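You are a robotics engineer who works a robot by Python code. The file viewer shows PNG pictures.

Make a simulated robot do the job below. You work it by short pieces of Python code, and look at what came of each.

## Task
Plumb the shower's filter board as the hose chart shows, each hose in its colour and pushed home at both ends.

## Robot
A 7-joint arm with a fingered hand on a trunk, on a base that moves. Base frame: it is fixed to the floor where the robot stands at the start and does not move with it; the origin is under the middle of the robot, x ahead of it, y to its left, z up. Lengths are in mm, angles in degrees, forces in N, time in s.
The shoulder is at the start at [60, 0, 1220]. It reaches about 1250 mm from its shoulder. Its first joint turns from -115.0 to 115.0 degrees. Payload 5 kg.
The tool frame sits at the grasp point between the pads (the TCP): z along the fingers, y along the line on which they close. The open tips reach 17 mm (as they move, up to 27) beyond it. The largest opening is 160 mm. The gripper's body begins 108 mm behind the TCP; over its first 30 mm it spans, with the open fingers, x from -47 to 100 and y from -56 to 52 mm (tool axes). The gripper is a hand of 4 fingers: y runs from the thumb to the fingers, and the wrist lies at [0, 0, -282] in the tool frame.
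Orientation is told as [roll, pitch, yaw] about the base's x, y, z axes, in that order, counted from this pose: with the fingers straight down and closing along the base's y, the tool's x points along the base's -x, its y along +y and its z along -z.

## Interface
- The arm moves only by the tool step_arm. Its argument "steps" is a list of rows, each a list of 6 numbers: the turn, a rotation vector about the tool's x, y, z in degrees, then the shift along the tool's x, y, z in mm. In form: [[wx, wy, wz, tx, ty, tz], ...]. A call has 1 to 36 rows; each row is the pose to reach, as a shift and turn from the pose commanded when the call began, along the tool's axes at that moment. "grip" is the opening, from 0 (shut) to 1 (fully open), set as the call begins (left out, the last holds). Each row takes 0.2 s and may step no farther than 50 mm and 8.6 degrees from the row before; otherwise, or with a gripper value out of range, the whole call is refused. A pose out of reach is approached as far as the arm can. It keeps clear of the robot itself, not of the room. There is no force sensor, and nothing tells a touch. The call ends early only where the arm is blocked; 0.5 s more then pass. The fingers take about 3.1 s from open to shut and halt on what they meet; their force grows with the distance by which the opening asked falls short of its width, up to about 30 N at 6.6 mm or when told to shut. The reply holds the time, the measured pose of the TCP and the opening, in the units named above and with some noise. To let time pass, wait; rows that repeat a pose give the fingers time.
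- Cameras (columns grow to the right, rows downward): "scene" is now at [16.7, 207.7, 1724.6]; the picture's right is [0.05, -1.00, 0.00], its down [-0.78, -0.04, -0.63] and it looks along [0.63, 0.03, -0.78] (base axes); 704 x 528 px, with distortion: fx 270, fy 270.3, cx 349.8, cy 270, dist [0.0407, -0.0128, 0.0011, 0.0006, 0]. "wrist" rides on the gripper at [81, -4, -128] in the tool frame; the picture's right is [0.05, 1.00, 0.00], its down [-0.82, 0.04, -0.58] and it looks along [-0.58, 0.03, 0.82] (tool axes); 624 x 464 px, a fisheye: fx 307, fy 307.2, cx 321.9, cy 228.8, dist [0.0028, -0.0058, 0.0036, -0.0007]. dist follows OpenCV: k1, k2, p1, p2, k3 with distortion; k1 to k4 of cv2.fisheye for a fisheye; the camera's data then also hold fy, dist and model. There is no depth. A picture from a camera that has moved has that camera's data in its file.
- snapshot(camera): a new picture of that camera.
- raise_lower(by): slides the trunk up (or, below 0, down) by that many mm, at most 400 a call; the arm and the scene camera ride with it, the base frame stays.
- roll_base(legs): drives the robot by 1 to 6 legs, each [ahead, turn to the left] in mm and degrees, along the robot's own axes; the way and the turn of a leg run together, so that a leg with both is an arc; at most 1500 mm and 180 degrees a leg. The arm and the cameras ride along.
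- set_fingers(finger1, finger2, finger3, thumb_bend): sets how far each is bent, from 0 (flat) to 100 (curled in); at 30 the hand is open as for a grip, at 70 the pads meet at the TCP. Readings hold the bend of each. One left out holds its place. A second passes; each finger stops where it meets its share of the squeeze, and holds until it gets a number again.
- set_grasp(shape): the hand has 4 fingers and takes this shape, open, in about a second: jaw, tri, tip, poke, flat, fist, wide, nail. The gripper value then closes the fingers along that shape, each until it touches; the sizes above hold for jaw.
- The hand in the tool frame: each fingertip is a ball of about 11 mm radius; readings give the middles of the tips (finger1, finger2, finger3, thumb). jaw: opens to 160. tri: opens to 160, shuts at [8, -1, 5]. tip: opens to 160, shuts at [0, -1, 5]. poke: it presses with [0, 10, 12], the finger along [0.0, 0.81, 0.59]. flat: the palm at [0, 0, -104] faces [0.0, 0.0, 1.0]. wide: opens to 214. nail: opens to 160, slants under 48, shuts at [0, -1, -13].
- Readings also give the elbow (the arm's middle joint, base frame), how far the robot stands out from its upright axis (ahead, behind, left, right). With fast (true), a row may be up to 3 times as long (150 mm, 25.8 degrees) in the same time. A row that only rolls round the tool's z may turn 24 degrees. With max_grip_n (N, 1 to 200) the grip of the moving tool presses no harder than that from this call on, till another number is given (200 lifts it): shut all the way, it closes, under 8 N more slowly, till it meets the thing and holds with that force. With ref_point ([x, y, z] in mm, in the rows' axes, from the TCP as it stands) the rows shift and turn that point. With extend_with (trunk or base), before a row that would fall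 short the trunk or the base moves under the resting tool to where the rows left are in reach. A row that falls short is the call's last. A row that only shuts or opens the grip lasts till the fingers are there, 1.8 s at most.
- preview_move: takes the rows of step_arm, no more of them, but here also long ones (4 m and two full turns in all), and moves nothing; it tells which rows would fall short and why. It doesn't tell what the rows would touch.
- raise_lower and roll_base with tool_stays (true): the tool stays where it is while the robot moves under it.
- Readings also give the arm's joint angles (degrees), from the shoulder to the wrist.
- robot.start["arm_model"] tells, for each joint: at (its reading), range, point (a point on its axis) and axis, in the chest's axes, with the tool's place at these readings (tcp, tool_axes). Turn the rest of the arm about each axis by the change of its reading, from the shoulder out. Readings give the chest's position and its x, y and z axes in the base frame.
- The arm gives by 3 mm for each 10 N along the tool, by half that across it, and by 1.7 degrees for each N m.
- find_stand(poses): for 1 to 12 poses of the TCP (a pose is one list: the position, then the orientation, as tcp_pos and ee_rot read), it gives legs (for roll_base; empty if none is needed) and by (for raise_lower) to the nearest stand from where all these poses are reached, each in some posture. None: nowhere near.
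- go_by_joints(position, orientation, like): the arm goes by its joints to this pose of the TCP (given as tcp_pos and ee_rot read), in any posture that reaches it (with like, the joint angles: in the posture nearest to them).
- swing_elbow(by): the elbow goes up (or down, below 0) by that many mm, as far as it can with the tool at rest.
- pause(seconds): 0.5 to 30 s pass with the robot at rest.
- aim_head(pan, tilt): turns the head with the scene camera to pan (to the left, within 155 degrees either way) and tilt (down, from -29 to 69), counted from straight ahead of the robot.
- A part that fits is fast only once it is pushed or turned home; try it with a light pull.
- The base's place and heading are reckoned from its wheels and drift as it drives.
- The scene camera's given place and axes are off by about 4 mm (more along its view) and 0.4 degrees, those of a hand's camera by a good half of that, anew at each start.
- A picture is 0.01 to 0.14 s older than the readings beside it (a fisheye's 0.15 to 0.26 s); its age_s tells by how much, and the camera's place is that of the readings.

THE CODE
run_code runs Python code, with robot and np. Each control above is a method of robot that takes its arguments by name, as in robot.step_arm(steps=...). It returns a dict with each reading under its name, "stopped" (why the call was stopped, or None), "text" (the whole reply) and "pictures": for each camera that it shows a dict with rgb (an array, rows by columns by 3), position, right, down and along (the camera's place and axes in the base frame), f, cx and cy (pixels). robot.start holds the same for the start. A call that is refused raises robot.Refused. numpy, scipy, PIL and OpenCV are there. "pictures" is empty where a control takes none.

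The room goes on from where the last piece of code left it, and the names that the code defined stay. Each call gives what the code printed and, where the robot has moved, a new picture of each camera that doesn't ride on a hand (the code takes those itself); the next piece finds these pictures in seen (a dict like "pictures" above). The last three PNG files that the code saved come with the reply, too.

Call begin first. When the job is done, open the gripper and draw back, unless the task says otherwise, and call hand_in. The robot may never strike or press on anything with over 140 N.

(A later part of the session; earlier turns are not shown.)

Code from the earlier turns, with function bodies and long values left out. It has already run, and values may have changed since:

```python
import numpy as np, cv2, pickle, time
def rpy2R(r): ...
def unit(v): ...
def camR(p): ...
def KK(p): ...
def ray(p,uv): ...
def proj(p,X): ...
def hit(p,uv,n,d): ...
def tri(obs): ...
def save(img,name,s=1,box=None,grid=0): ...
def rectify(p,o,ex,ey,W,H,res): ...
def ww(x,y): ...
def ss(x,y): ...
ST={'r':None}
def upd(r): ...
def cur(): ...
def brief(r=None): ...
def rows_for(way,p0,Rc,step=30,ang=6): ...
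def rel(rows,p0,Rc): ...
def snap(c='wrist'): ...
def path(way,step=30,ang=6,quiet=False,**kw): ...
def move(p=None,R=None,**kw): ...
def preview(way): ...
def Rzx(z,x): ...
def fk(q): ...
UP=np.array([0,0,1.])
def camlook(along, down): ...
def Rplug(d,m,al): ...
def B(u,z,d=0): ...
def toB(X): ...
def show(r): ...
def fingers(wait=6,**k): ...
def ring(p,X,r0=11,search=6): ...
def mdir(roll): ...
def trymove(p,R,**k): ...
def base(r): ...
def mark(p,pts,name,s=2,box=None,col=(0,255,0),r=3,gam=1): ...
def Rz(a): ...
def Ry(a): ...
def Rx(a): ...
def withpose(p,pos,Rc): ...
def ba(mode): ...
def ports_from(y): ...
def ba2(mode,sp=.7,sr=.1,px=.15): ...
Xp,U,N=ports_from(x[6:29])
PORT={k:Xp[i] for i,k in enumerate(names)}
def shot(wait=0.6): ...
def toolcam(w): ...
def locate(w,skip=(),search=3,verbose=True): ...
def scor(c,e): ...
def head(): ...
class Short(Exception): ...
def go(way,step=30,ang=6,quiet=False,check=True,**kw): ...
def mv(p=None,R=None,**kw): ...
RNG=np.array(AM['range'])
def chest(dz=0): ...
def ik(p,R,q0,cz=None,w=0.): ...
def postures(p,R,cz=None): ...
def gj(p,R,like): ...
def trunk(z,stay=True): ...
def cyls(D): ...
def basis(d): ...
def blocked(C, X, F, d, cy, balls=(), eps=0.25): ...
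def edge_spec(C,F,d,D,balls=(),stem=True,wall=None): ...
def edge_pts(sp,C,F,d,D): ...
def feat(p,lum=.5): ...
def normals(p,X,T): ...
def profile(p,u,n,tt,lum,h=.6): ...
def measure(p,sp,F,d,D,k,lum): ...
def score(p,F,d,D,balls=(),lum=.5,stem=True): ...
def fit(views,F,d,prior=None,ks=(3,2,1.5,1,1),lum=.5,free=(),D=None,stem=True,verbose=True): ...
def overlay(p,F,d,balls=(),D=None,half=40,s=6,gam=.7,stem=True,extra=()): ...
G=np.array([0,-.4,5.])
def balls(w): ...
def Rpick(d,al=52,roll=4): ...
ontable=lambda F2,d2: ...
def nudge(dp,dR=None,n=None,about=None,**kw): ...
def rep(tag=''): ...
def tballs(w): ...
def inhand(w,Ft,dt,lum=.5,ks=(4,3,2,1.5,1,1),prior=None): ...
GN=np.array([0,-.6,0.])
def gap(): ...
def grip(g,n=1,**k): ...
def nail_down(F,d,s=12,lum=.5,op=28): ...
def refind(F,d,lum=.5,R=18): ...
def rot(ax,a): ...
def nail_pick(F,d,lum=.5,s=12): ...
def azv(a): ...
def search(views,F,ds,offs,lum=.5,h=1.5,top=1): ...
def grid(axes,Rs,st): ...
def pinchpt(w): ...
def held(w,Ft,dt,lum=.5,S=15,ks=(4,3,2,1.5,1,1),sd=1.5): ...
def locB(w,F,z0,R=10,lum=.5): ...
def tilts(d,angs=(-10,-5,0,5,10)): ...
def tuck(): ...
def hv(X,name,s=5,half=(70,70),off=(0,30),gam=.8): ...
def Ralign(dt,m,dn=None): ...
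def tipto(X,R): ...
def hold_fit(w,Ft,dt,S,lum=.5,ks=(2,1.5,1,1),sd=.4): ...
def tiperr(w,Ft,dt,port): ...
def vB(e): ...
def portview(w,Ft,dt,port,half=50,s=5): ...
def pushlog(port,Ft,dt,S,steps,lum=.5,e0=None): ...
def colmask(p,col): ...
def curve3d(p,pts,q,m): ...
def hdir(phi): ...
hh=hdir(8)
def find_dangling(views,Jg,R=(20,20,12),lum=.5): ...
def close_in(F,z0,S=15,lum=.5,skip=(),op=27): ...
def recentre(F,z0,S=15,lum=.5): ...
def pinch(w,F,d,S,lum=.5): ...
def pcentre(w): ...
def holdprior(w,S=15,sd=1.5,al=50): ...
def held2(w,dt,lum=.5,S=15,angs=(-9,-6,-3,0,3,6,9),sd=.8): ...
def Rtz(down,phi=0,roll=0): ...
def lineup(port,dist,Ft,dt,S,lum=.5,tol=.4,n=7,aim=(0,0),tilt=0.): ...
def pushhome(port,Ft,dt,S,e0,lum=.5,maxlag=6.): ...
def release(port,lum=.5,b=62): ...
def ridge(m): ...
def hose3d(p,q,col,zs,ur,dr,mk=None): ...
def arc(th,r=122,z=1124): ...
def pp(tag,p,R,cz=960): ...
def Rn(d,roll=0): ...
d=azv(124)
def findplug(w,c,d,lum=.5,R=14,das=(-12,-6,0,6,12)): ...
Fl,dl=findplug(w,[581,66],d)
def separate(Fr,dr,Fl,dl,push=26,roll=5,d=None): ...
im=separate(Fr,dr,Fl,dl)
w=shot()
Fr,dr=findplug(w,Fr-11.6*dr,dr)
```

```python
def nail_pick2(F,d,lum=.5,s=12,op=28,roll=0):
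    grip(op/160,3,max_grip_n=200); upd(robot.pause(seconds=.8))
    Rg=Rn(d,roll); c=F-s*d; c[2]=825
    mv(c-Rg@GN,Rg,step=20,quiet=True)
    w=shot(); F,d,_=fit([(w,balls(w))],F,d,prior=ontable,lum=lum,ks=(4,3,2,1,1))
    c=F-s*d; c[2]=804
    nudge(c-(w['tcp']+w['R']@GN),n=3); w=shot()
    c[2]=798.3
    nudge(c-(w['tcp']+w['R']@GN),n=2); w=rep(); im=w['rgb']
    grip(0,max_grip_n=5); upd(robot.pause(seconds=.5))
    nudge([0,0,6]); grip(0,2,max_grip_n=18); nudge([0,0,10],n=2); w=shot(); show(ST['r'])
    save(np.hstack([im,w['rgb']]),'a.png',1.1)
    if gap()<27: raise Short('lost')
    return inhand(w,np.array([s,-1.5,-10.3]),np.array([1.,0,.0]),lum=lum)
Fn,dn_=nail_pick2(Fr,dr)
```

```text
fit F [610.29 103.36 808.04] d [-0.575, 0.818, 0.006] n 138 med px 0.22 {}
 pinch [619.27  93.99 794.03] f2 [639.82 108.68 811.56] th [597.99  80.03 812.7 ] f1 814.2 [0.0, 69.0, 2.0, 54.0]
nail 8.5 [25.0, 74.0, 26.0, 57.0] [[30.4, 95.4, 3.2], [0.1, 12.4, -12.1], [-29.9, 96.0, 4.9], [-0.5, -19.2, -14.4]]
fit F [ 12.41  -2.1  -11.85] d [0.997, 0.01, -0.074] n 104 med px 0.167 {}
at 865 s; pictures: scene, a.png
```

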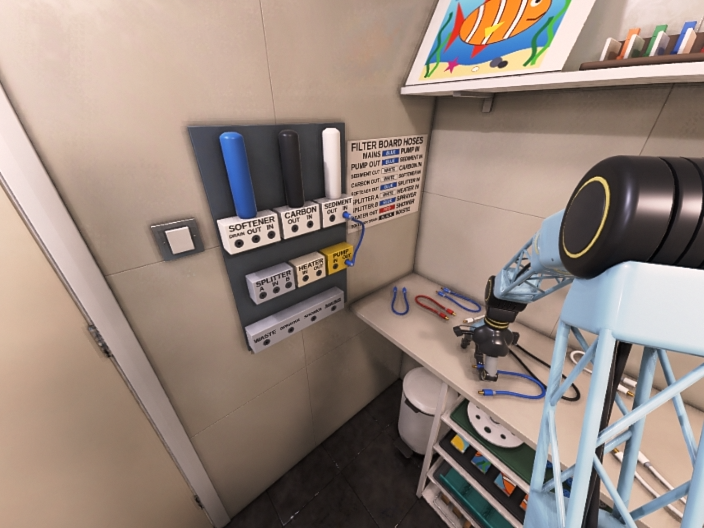

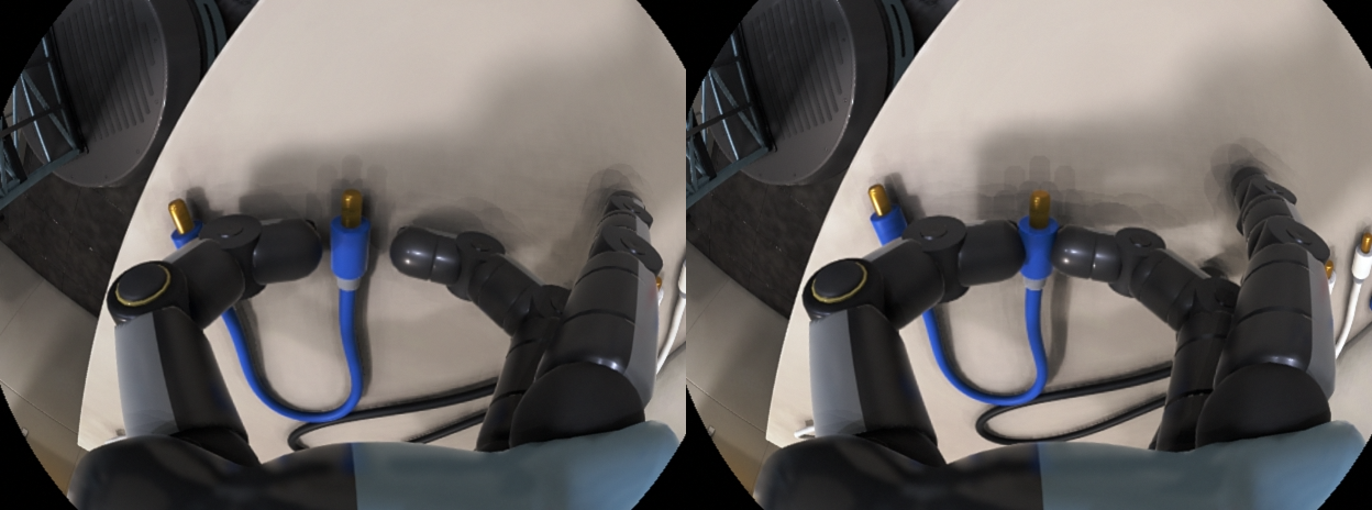

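```python
fingers(finger1=0,finger3=0); show(ST['r'])
p0,Rc=cur()
go([(p0+[5,5,50],Rc),(p0+[15,15,110],Rc)],step=12)
show(ST['r']); hv(cur()[0],'a.png',4,half=(90,80),off=(0,20))
if gap()>27:
    go([(np.array([670,170,1030.]),Rn(azv(145))),(np.array([700,290,1045.]),Rn(azv(175.4)))],step=15,ang=4)
    w=shot(1.5); save(w['rgb'],'b.png',1.2); show(ST['r']); hv(cur()[0],'c.png',4,half=(90,80),off=(0,30))
```

```text
fingers 131.9 [2.0, 74.0, 2.0, 57.0] [[30.1, 124.0, -14.9], [0.1, 12.4, -12.1], [-30.0, 124.4, -14.1], [-0.5, -19.2, -14.4]]
t 870.3 pos [632.9 109.  926.1] rot [  0.   -0.1 -55.9] open 132.0 q [ 18.4  17.    0.  106.1   0.   56.8  -7.3] elbow [ 264.8  -77.  1422.7] chestz 957.8 stop None
fingers 132.0 [2.0, 74.0, 2.0, 57.0] [[30.1, 124.0, -14.9], [0.1, 12.4, -12.1], [-30.0, 124.4, -14.1], [-0.5, -19.2, -14.4]]
t 874.8 pos [ 700.7  290.1 1041.9] rot [ 0.1  0.2 -4.8] open 132.0 q [ 14.9  30.8  10.7  70.   -5.2  79.7 -44.8] elbow [ 346.9   -5.6 1362.4] chestz 957.8 stop None
fingers 132.0 [2.0, 74.0, 2.0, 57.0] [[30.1, 124.0, -14.9], [0.1, 12.4, -12.1], [-30.0, 124.4, -14.1], [-0.5, -19.2, -14.4]]
at 876 s; pictures: scene, a.png, b.png, c.png
```

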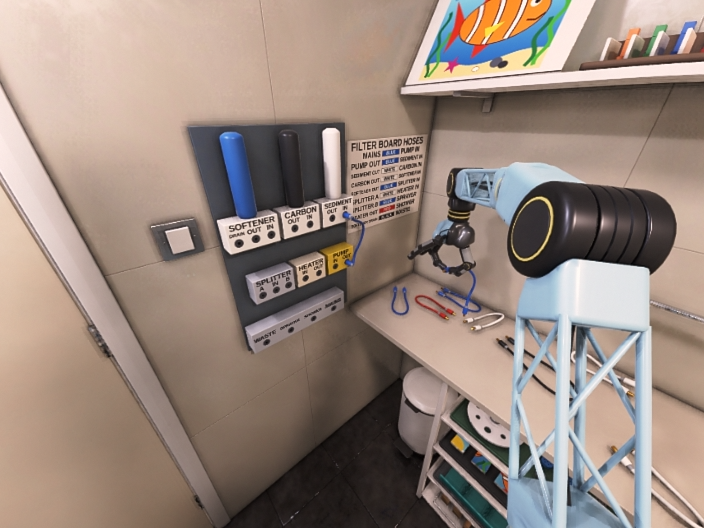

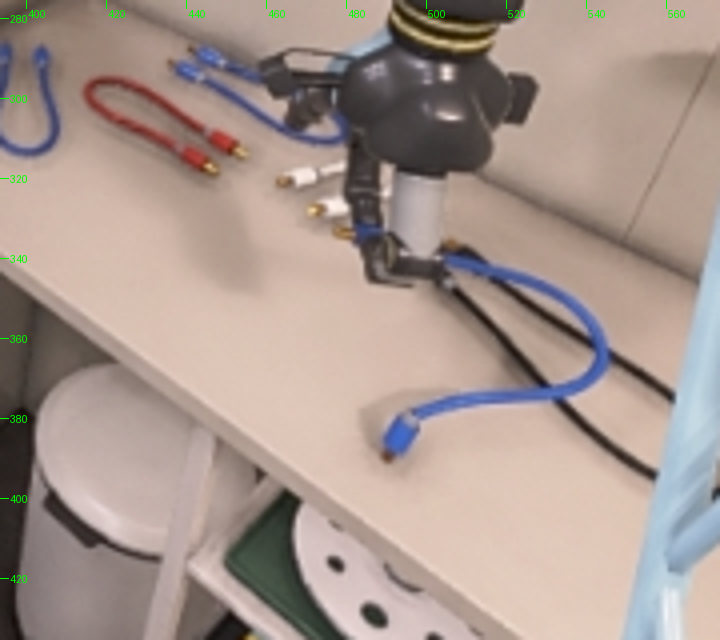

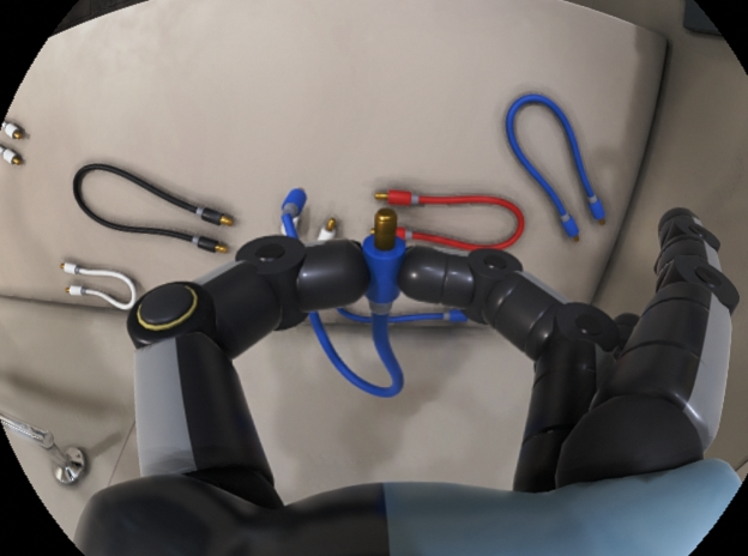

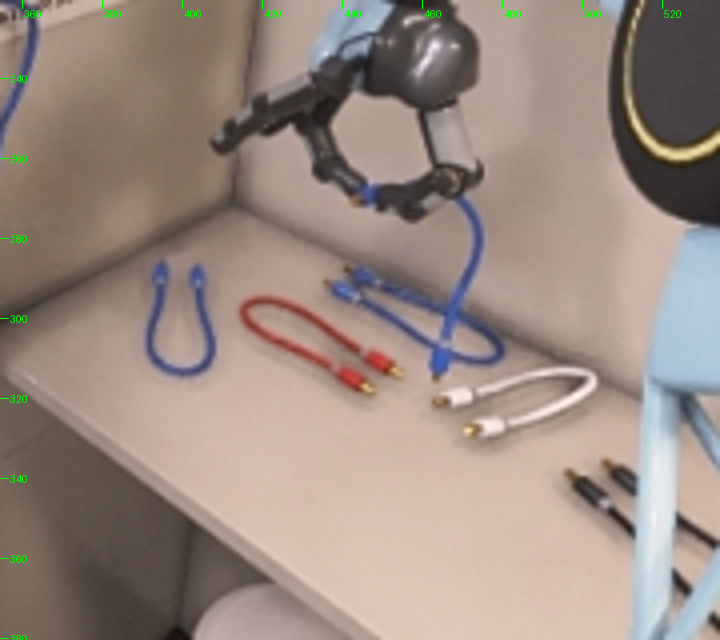

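```python
SWIVEL[0]=True
def dang(views,Jg,R=(30,30,20),lum=.5,tl=(-20,-10,0,10,20)):
    vs=[(v,balls(v) if 'tips' in v else ()) for v in views]
    b=search(vs,Jg-UP*32,[-UP],grid([U,N,UP],R,[2,2,2.5]),lum=lum)
    b=search(vs,b[1],tilts(-UP,tl),grid([U,N,UP],(6,6,5),[1.5,1.5,2.5]),lum=lum)
    F,d,_=fit(vs,b[1],b[2],prior=lambda F2,d2:(d2-b[2])*20,ks=(3,2,1,1),lum=lum); print('score',round(b[0],2),'F',toB(F),'joint',toB(F-32*d),'d',np.array([d@U,-d@N,d[2]])); return F,d
d=azv(125)
mv(B(545,990,200),Rn(d),step=15,ang=4)
w=shot(2); h=head()
save(w['rgb'],'a.png',1.4,grid=50); hv(cur()[0],'b.png',5,half=(70,70),off=(0,30));
```

```text
t 879.4 pos [575.2 354.2 990.6] rot [ -0.2  -0.4 -54.9] open 132.0 q [-0.4 25.5  2.6 84.5 -1.5 70.3 13.3] elbow [ 274.8   20.6 1389.8] chestz 957.8 stop None
at 882 s; pictures: scene, a.png, b.png
```

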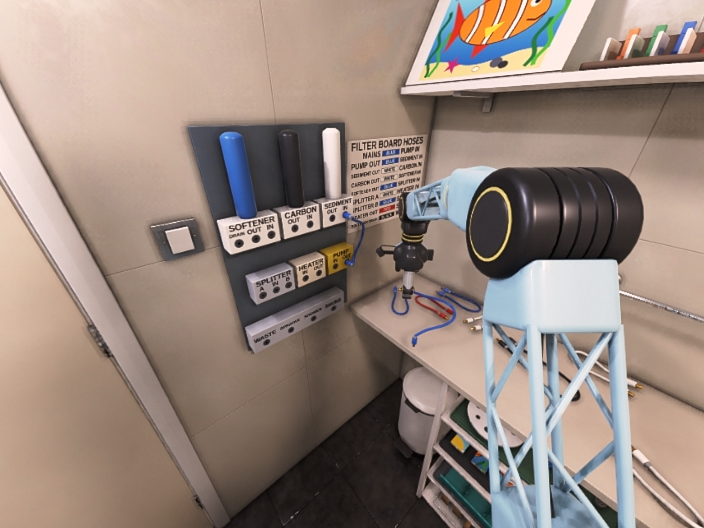

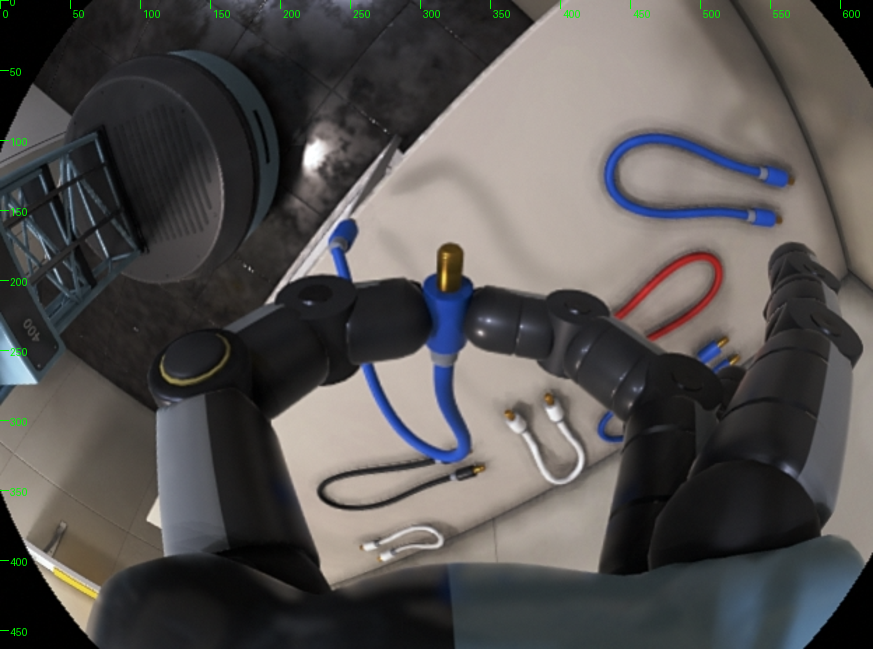

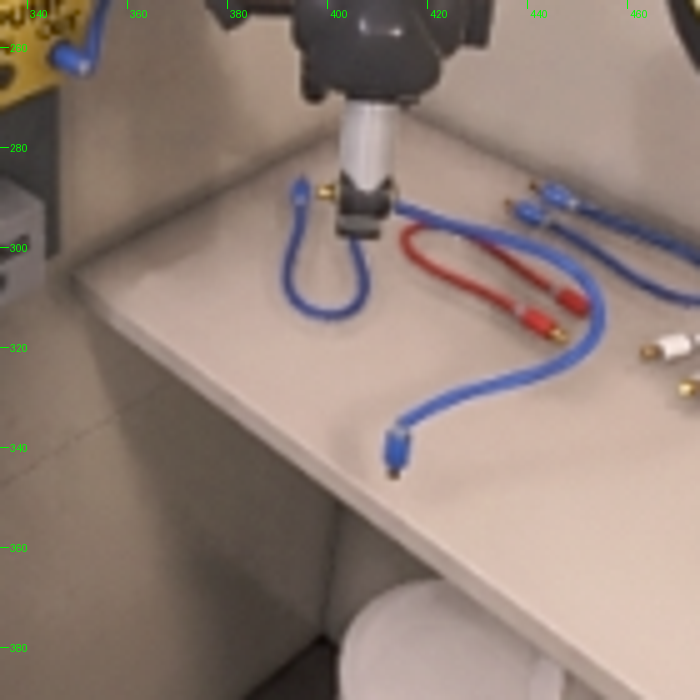

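```python
J,res=tri([(w,(240.5,174.5)),(h,(414,336))]); print(toB(J),res)
Fd,dd=dang([w,h],J,R=(8,8,8))
save(np.hstack([overlay(w,Fd,dd,half=30,s=8),overlay(h,Fd,dd,half=30,s=8)]),'a.png')
```

```text
[514.41 872.26 277.27] [0.77 0.22]
fit F [539.7  280.21 844.49] d [0.014, 0.004, -1.0] n 172 med px 0.17 {}
score 8.5 F [515.66 844.49 277.99] joint [515.22 876.48 278.15] d [ 0.01 -0.   -1.  ]
at 882 s; pictures: a.png
```

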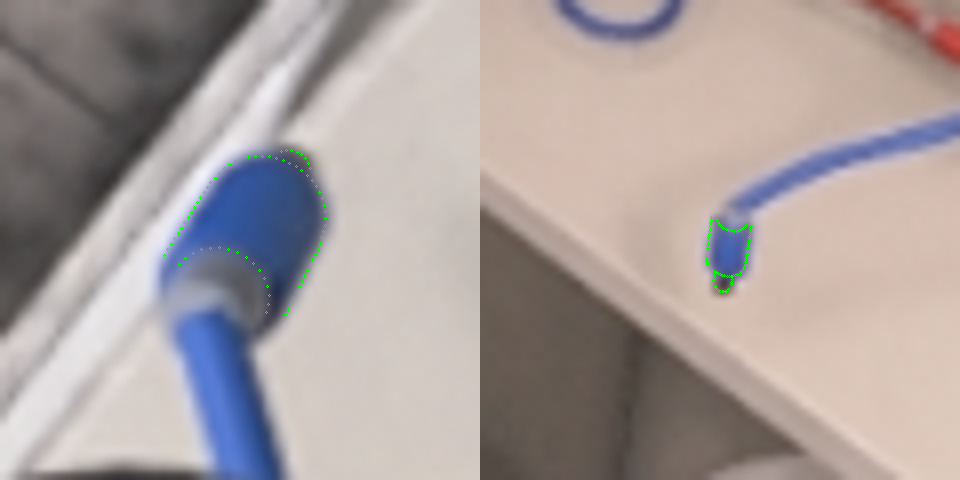

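```python
def track(Jg,R=(16,16,10),lum=.5):
    w=shot(1.2); h=head(); F,d=dang([w,h],Jg,R=R,lum=lum,tl=(-10,0,10)); return w,h,F,d
R1=Rn(azv(125))
go([(B(532,990,200),R1),(B(532,905,200),R1)],step=12)
w,h,Fd,dd=track(B(500,803,275)); im1=mark(w,[Fd,Fd-32*dd],None,1)
go([(B(536,855,200),R1)],step=10)
w,h,Fd,dd=track(Fd-32*dd); im2=mark(w,[Fd,Fd-32*dd],None,1)
save(np.hstack([im1,im2]),'a.png',1.1); hv(cur()[0],'b.png',5,half=(70,60),off=(10,20));
```

```text
t 884.5 pos [562.2 355.1 905.1] rot [  0.1   0.3 -54.8] open 132.0 q [-0.9 27.8  2.7 92.1 -1.2 59.9 13.9] elbow [ 287.8   37.4 1377.1] chestz 957.8 stop None
fit F [522.67 283.44 762.66] d [-0.005, -0.003, -1.0] n 168 med px 0.139 {}
score 7.83 F [498.43 762.66 276.13] joint [498.59 794.66 276.02] d [-0.  0. -1.]
t 887.2 pos [565.6 357.9 854.9] rot [ -0.1  -0.4 -55.3] open 132.0 q [-1.3 31.   2.3 93.7 -1.7 55.6 14.6] elbow [ 299.3   53.8 1362.5] chestz 957.8 stop None
fit F [519.08 287.76 767.99] d [0.053, 0.003, -0.999] n 170 med px 0.29 {}
score 7.57 F [494.5  767.99 272.11] joint [492.81 799.94 272.36] d [ 0.05 -0.01 -1.  ]
at 890 s; pictures: scene, a.png, b.png
```

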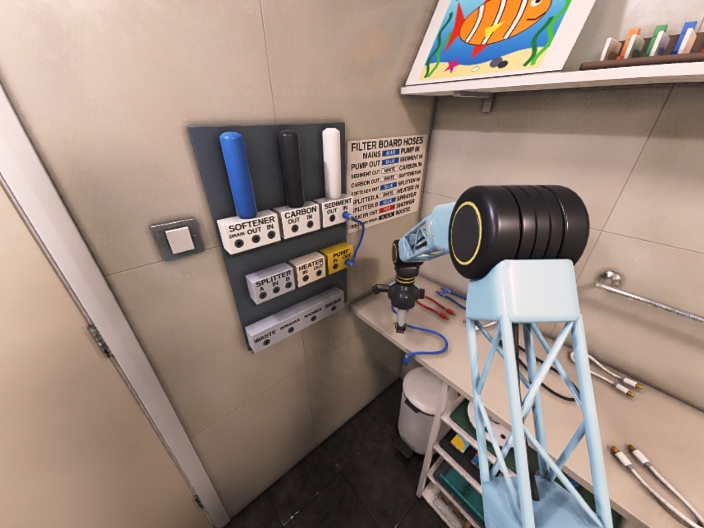

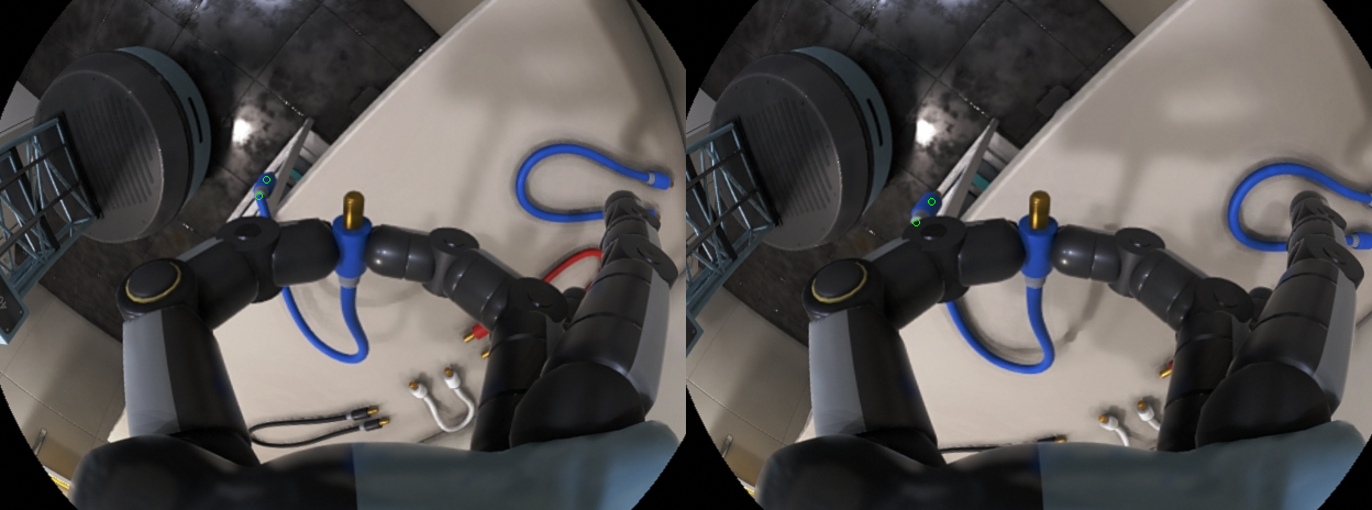

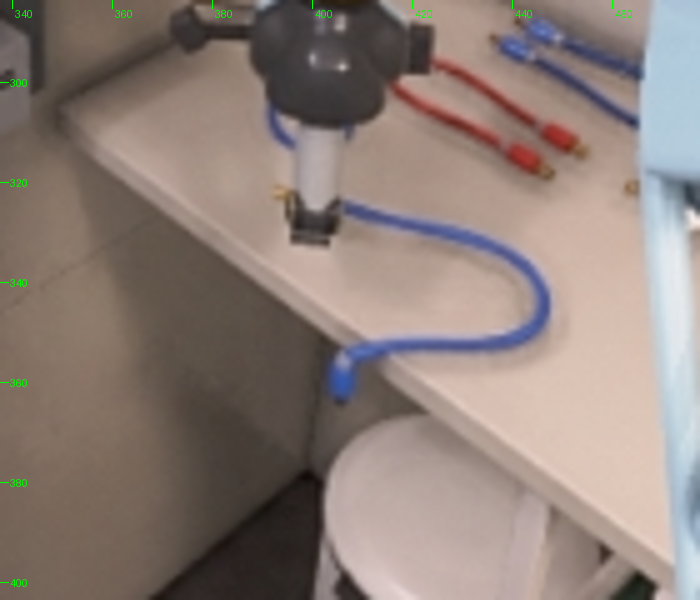

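```python
R2=Rn(azv(125),3)
go([(B(541,820,200),R2)],step=8)
w=shot(); nudge([0,0,802.5-w['tcp'][2]],n=4)
w,h,Fd,dd=track(Fd-32*dd,R=(10,10,8)); im1=mark(w,[Fd,Fd-32*dd],None,1); print(w['tcp'])
ju=toB(Fd-32*dd)[0]
if 486<ju<499:
    grip(22/160,3,max_grip_n=200); upd(robot.pause(seconds=1)); show(ST['r'])
    nudge([0,0,25],n=4); nudge([0,0,50],n=2)
    w,h,Fd,dd=track(Fd-32*dd,R=(10,10,8))
im2=mark(w,[Fd,Fd-32*dd],None,1)
save(np.hstack([im1,im2]),'a.png',1.1); hv(cur()[0],'b.png',5,half=(70,60),off=(10,20));
```

```text
t 891.1 pos [573.4 356.1 821.2] rot [  2.9   0.2 -54.9] open 131.9 q [-1.2 31.9  2.  97.2 -2.2 48.1 14.3] elbow [ 305.2   58.7 1358.7] chestz 957.8 stop None
fit F [518.99 289.64 771.95] d [0.03, 0.107, -0.994] n 178 med px 0.192 {}
score 5.91 F [494.26 771.95 270.24] joint [493.58 803.75 273.73] d [ 0.02 -0.11 -0.99]
[571.84 356.3  802.19]
nail 22.6 [2.0, 70.0, 2.0, 55.0] [[29.7, 122.3, -13.6], [0.5, 22.3, -10.7], [-30.0, 124.4, -14.1], [-0.4, -23.8, -13.9]]
fit F [518.47 291.06 770.54] d [-0.005, 0.018, -1.0] n 170 med px 0.311 {}
score 8.02 F [493.63 770.54 268.87] joint [493.82 802.53 269.43] d [-0.01 -0.02 -1.  ]
at 900 s; pictures: scene, a.png, b.png
```

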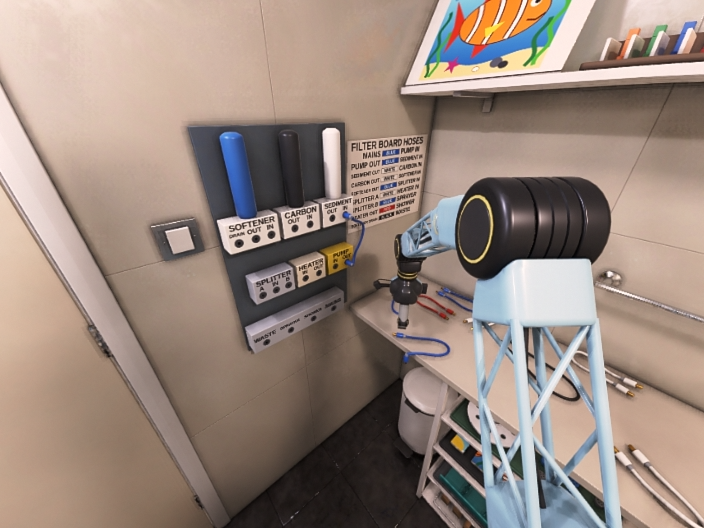

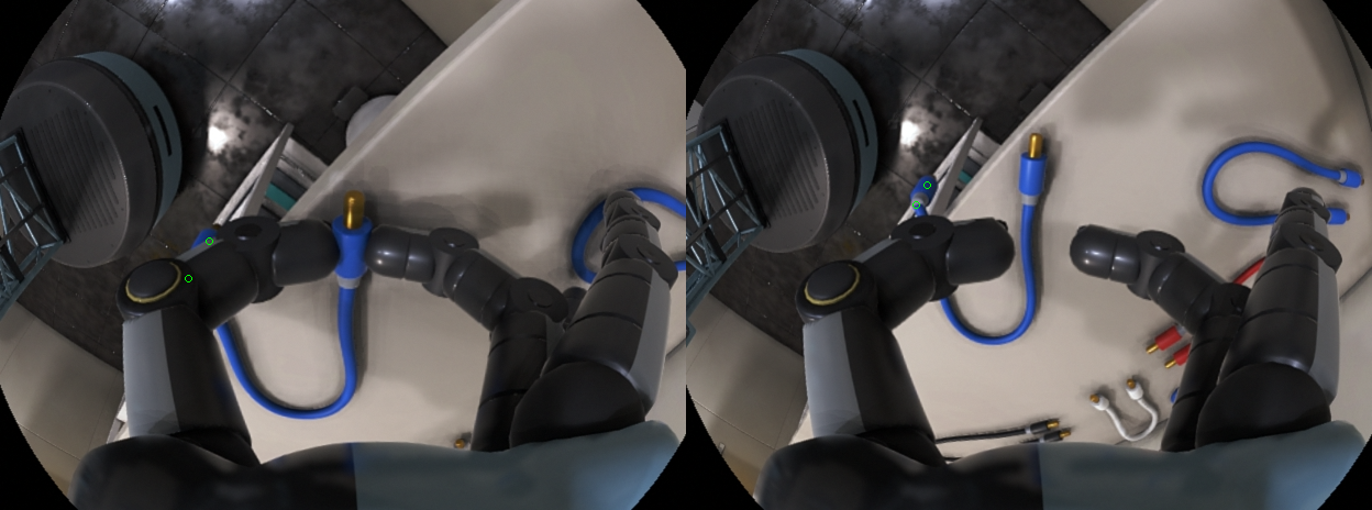

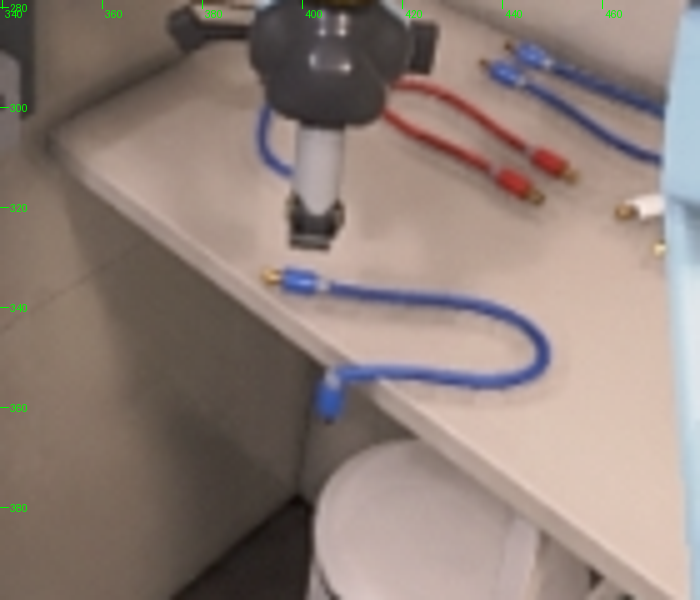

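```python
AL=45.5
def edge_approach(Fd,lum=.5):
    global hh
    hh=azv(0); Rg=Rplug(-UP,-hh,AL); b=toB(Fd)
    mv(B(500,960,b[2]-20),None,quiet=True)
    upd(robot.set_grasp(shape='tip')); grip(36/160,3,max_grip_n=200)
    gj(B(470,960,b[2]),rpy2R([0,0,60]),[5,20,5,110,0,50,-100])
    gj(Fd+UP*130-hh*10,Rg,[-15,25,5,125,-85,50,-122])
    P=Fd+UP*15-Rg@G
    mv(P-hh*45+UP*45,Rg,quiet=True); w1=shot(1.)
    mv(P-hh*36,Rg,step=15); w2=shot(1.)
    F=find_dangling([w1,w2],Fd+UP*32,R=(8,8,6),lum=lum)
    save(np.hstack([overlay(v,F,-UP,balls(v),half=60,s=4) for v in (w1,w2)]),'a.png')
    return F
F=edge_approach(Fd)
```

```text
t 909.9 pos [495.2 293.7 958. ] rot [ 0.2 -0.1 59.9] open 37.1 q [  3.2  15.9   8.3 103.2  -2.4  61.  -98.9] elbow [ 229.3  -38.1 1426.4] chestz 958.6 stop None
t 913.2 pos [507.1 289.8 898.8] rot [   0.2   45.4 -179.7] open 37.1 q [  -2.    16.2   20.5  125.6  -75.6   48.  -145.5] elbow [ 210.3  -18.4 1427.6] chestz 957.6 stop None
t 916.5 pos [479.1 292.6 789. ] rot [   0.    45.5 -179.9] open 37.1 q [  -7.4   27.1   18.4  129.8  -89.    49.5 -124.6] elbow [ 249.5   56.1 1383.8] chestz 957.7 stop None
fit F [520.52 290.24 772.59] d [-0.003, 0.0, -1.0] n 154 med px 0.23 {}
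score 8.38 F [495.74 772.59 269.53]
at 917 s; pictures: scene, a.png
```

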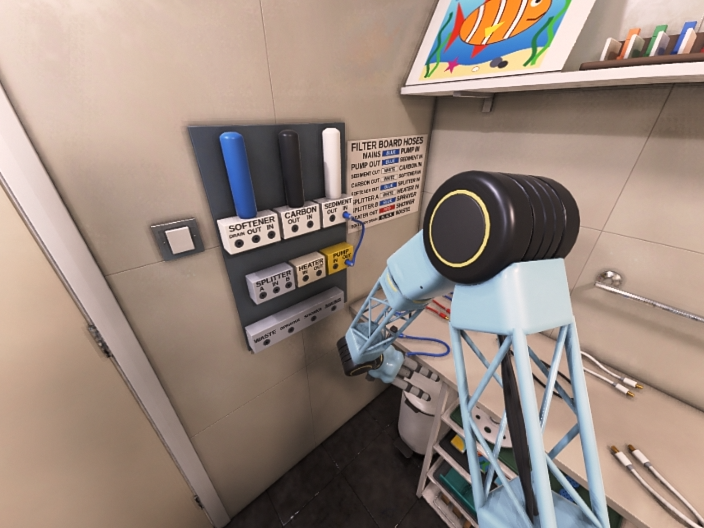

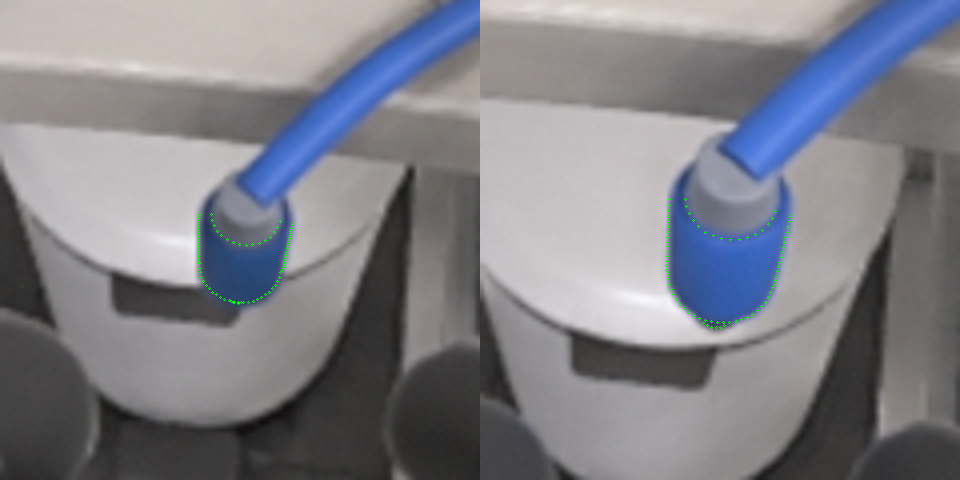

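```python
w,F,d=close_in(F,F[2]); S=float(pinchpt(w)[2]-F[2]); print('S',S); im1=w['rgb']
w,Ft,dt=pinch(w,F,d,S)
save(np.hstack([im1,w['rgb']]),'a.png',1.1)
save(overlay(toolcam(w),Ft,dt,tballs(w),half=40,s=6),'b.png')
```

```text
fit F [520.65 290.24 771.42] d [-0.017, 0.004, -1.0] n 72 med px 0.127 {}
fit F [519.63 290.63 772.46] d [-0.008, 0.002, -1.0] n 72 med px 0.086 {}
  err [-0.92  0.5   1.77]
fit F [519.35 290.58 772.97] d [-0.008, -0.0, -1.0] n 72 med px 0.128 {}
  err [-0.74 -0.57 -0.85]
fit F [520.28 290.43 771.4 ] d [-0.008, -0.002, -1.0] n 72 med px 0.112 {}
  err [ 0.85 -0.47 -0.57]
fit F [519.63 290.57 771.96] d [-0.005, 0.001, -1.0] n 72 med px 0.098 {}
  err [-1.05  0.04  0.56]
S 14.436335501934877
tip 11.7 [26.0, 68.0, 24.0, 67.0] [[30.1, 96.2, 3.9], [-0.8, 15.3, 6.2], [-30.4, 98.1, 3.3], [-0.7, -16.8, 3.4]]
   scores [np.float32(5.08), np.float32(5.08), np.float32(5.08), np.float32(5.08)]
fit F [-11.65  -0.6   13.91] d [-0.715, -0.046, 0.698] n 41 med px 0.06 {}
   alpha 45.7 yaw -2.7 s -14.1 off [-0.81 -0.53 -0.86] gap 32.2 tip [-21.66  -1.25  23.68]
at 932 s; pictures: scene, a.png, b.png
```

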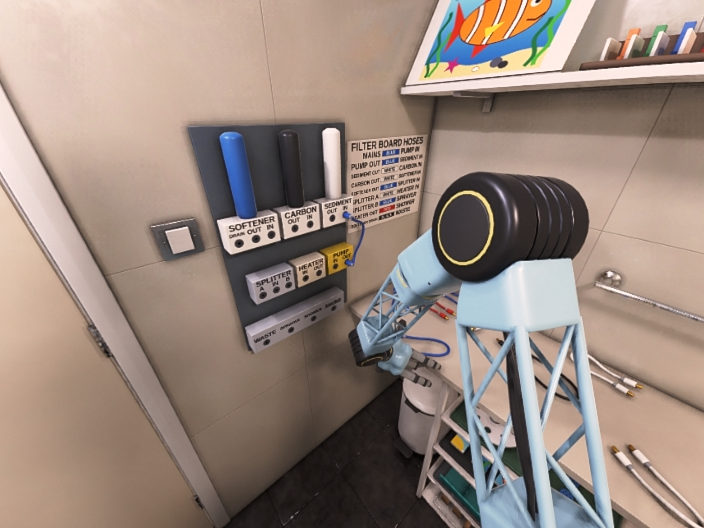

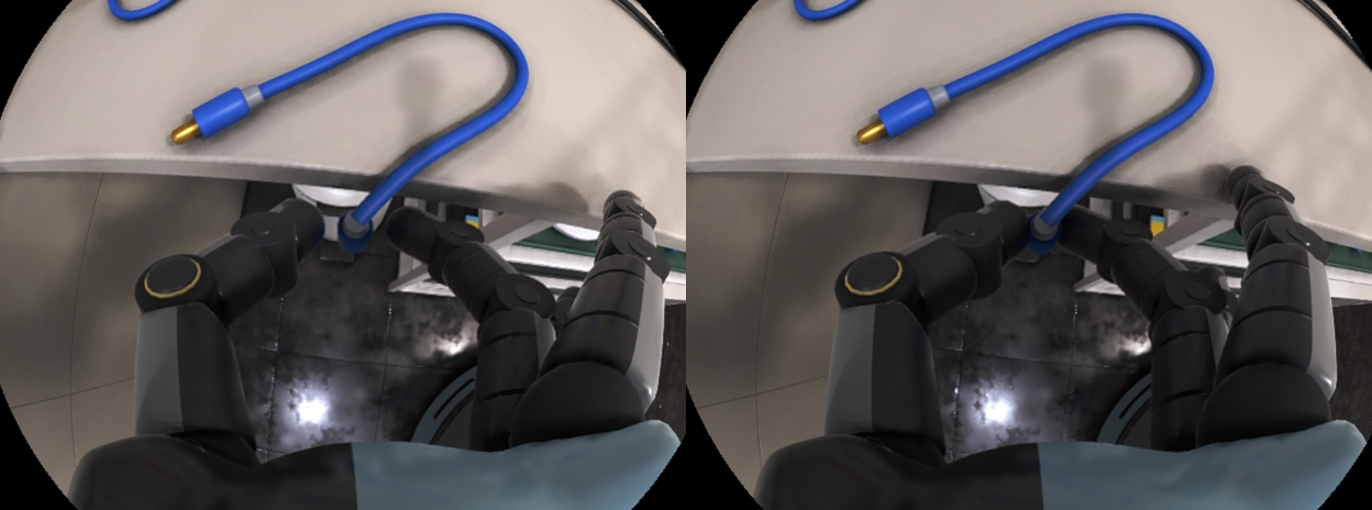

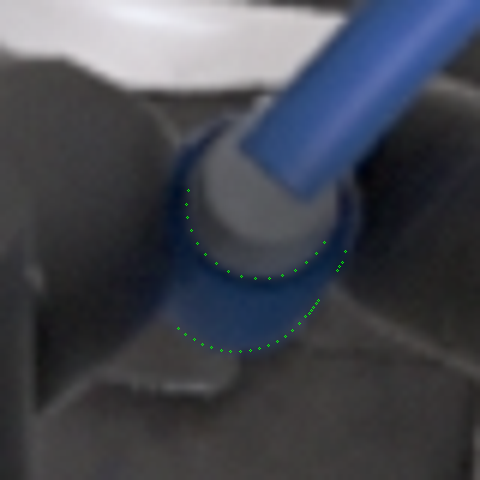

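```python
def edge_lift(z=1110):
    p0,Rg=cur()
    go([(p0+[-4,0,30],Rg),(p0+[5,0,80],Rg)],step=12,quiet=True)
    fingers(finger1=0); tuck()
    if gap()<27: raise Short('lost')
    p1=p0+[25,0,130]
    go([(p1,Rg@Rz(90)),(p1+[15,0,50],Rg@Rz(179.9))],step=15,ang=7,quiet=True)
    go([(np.r_[p1[:2]+[15,20],z],Rg@Rz(179.9))],step=18); show(ST['r'])
edge_lift()
w=shot(1.5); save(w['rgb'],'a.png',1.2)
Ri=Ralign(dt,UP); tipt=Ft+14*dt
print(preview([(B(480,1110,190),Rtz(45,-40)),(B(430,1090,130),Ri),(tipto(PORT['PUMP_IN']-N*45,Ri),Ri)])[:300])
hv(cur()[0],'b.png',4,half=(90,80),off=(0,30));
```

```text
fingers 132.9 [0.0, 68.0, 99.0, 67.0] [[29.8, 126.1, -16.1], [-0.8, 15.3, 6.2], [-30.2, -26.3, -51.5], [-0.7, -16.8, 3.4]]
t 950.1 pos [ 557.4  308.1 1109.6] rot [ -0.3 -45.6   0.4] open 132.5 q [ -6.3   5.7  10.7 107.7 -52.2  54.5  -1.2] elbow [ 149.9  -84.6 1449.6] chestz 957.7 stop None
fingers 132.5 [0.0, 68.0, 100.0, 67.0] [[29.8, 126.1, -16.1], [-0.8, 15.3, 6.2], [-28.9, -25.2, -51.9], [-0.7, -16.8, 3.4]]
every row is in reach
fingertips at the last pose, as now bent (base frame): [[326.0, 460.0, 1038.0], [438.0, 493.0, 1048.0], [475.0, 473.0, 1112.0], [470.0, 490.0, 1051.0]]
at 952 s; pictures: scene, a.png, b.png
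```

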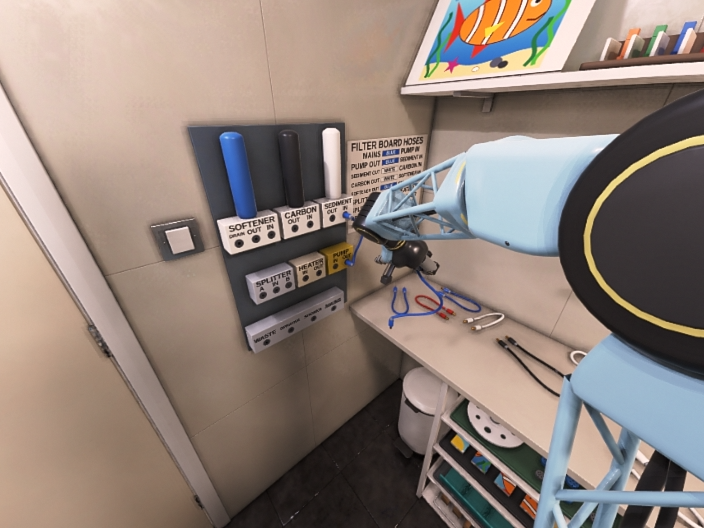

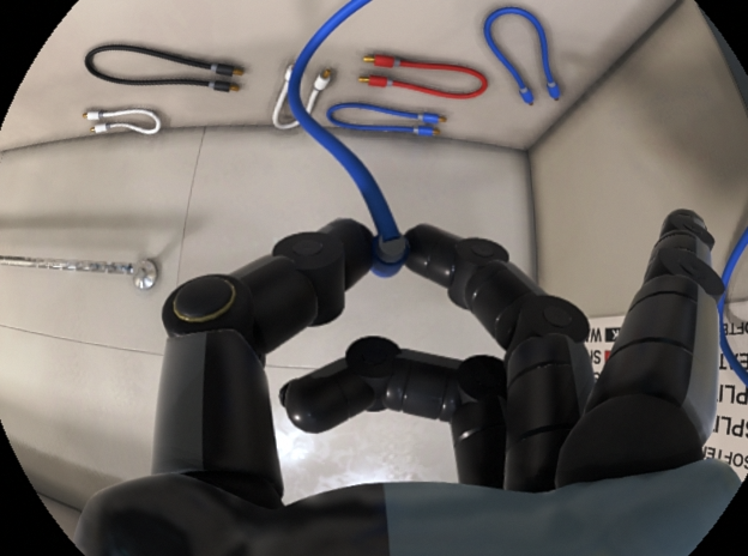

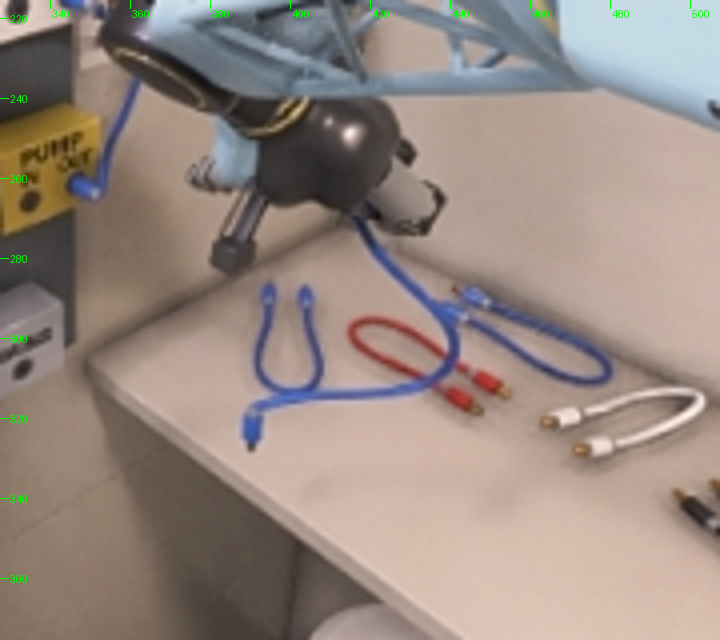

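```python
go([(B(490,1110,210),Rtz(45,-40)),(B(430,1080,160),Ri)],step=15,ang=4)
trunk(880)
w=shot(1.5); Ft,dt=held2(w,dt,S=S); save(w['rgb'],'a.png',1.2)
h=hv(cur()[0],'b.png',4,half=(90,80),off=(0,30));
```

```text
t 957.7 pos [ 463.   404.5 1081.8] rot [ -3.5 -44.3  90.8] open 132.5 q [  -4.5    3.9   -3.1  112.9   48.3   36.3 -165.7] elbow [ 154.8 -103.2 1452.7] chestz 957.7 stop None
t 959.6 pos [ 463.3  404.1 1081.6] rot [ -3.5 -44.1  90.6] open 132.5 q [  -3.7    1.3   -2.2  106.2   40.2   42.9 -155.4] elbow [ 137.6 -122.1 1379.1] chestz 881.5 stop None
   scores [np.float32(7.76), np.float32(7.72), np.float32(7.71), np.float32(7.72)]
fit F [-11.65   0.35  13.62] d [-0.719, -0.019, 0.695] n 38 med px 0.233 {}
   alpha 46.0 yaw -1.1 s -13.9 off [-0.92  0.03 -0.95] gap 32.2 tip [-21.72   0.08  23.35]
at 961 s; pictures: scene, a.png, b.png
```

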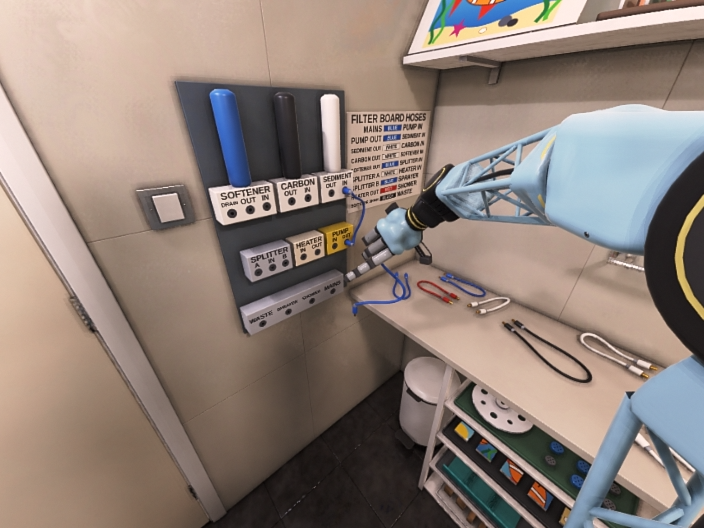

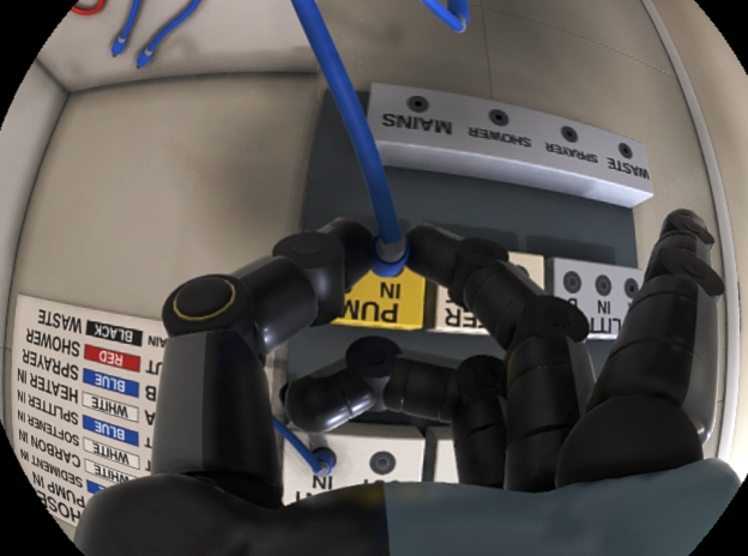

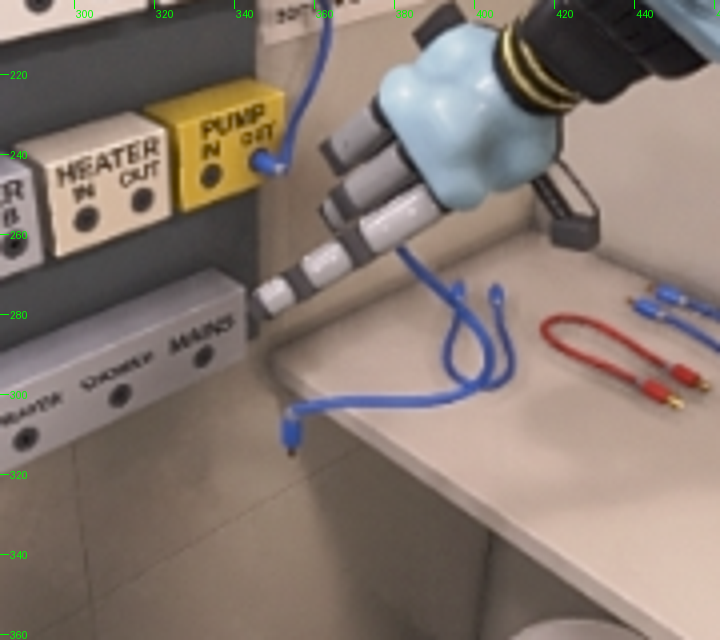

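```python
port='PUMP_IN'
Ri=Ralign(dt,UP); tipt=Ft+14*dt
go([(tipto(PORT[port]-N*90,Ri),Ri),(tipto(PORT[port]-N*30,Ri),Ri)],step=10)
w,Ft,dt,e=lineup(port,14,Ft,dt,S,tol=1.)
w,Ft,dt,e=lineup(port,3,Ft,dt,S,aim=(0,.4))
save(portview(w,Ft,dt,port),'a.png'); save(w['rgb'],'b.png',1.2)
h=hv(cur()[0],'c.png',5,half=(70,70),off=(0,25));
```

```text
t 964.0 pos [ 455.2  504.5 1052.3] rot [ -2.  -44.2  88.1] open 132.5 q [  -8.4   10.     0.8   99.4   36.7   36.6 -146.2] elbow [ 176.9  -56.7 1364.1] chestz 881.4 stop None
  tip [ 0.6   0.64 29.45] ang [2.62 0.87] ports 4 gap 32.2
  tip [ 1.14 -1.   14.33] ang [-0.13 -0.03] ports 4 gap 32.2
  tip [-0.16  0.64 14.03] ang [ 0.18 -0.07] ports 3 gap 32.2
  tip [-0.18  0.65 14.08] ang [ 0.09 -0.18] ports 3 gap 32.2
  tip [0.83 0.31 3.07] ang [ 0.2  -0.01] ports 5 gap 32.2
  tip [0.9  0.2  3.08] ang [ 0.24 -0.01] ports 5 gap 32.2
  tip [-0.9   0.79  2.97] ang [-0.32 -0.15] ports 5 gap 32.2
  tip [-0.68  0.45  2.93] ang [-0.51 -0.17] ports 5 gap 32.2
  tip [0.21 0.93 3.05] ang [-0.17 -0.15] ports 5 gap 32.2
  tip [-0.1  -0.56  2.89] ang [-0.6  -0.38] ports 5 gap 32.2
at 977 s; pictures: scene, a.png, b.png, c.png
```

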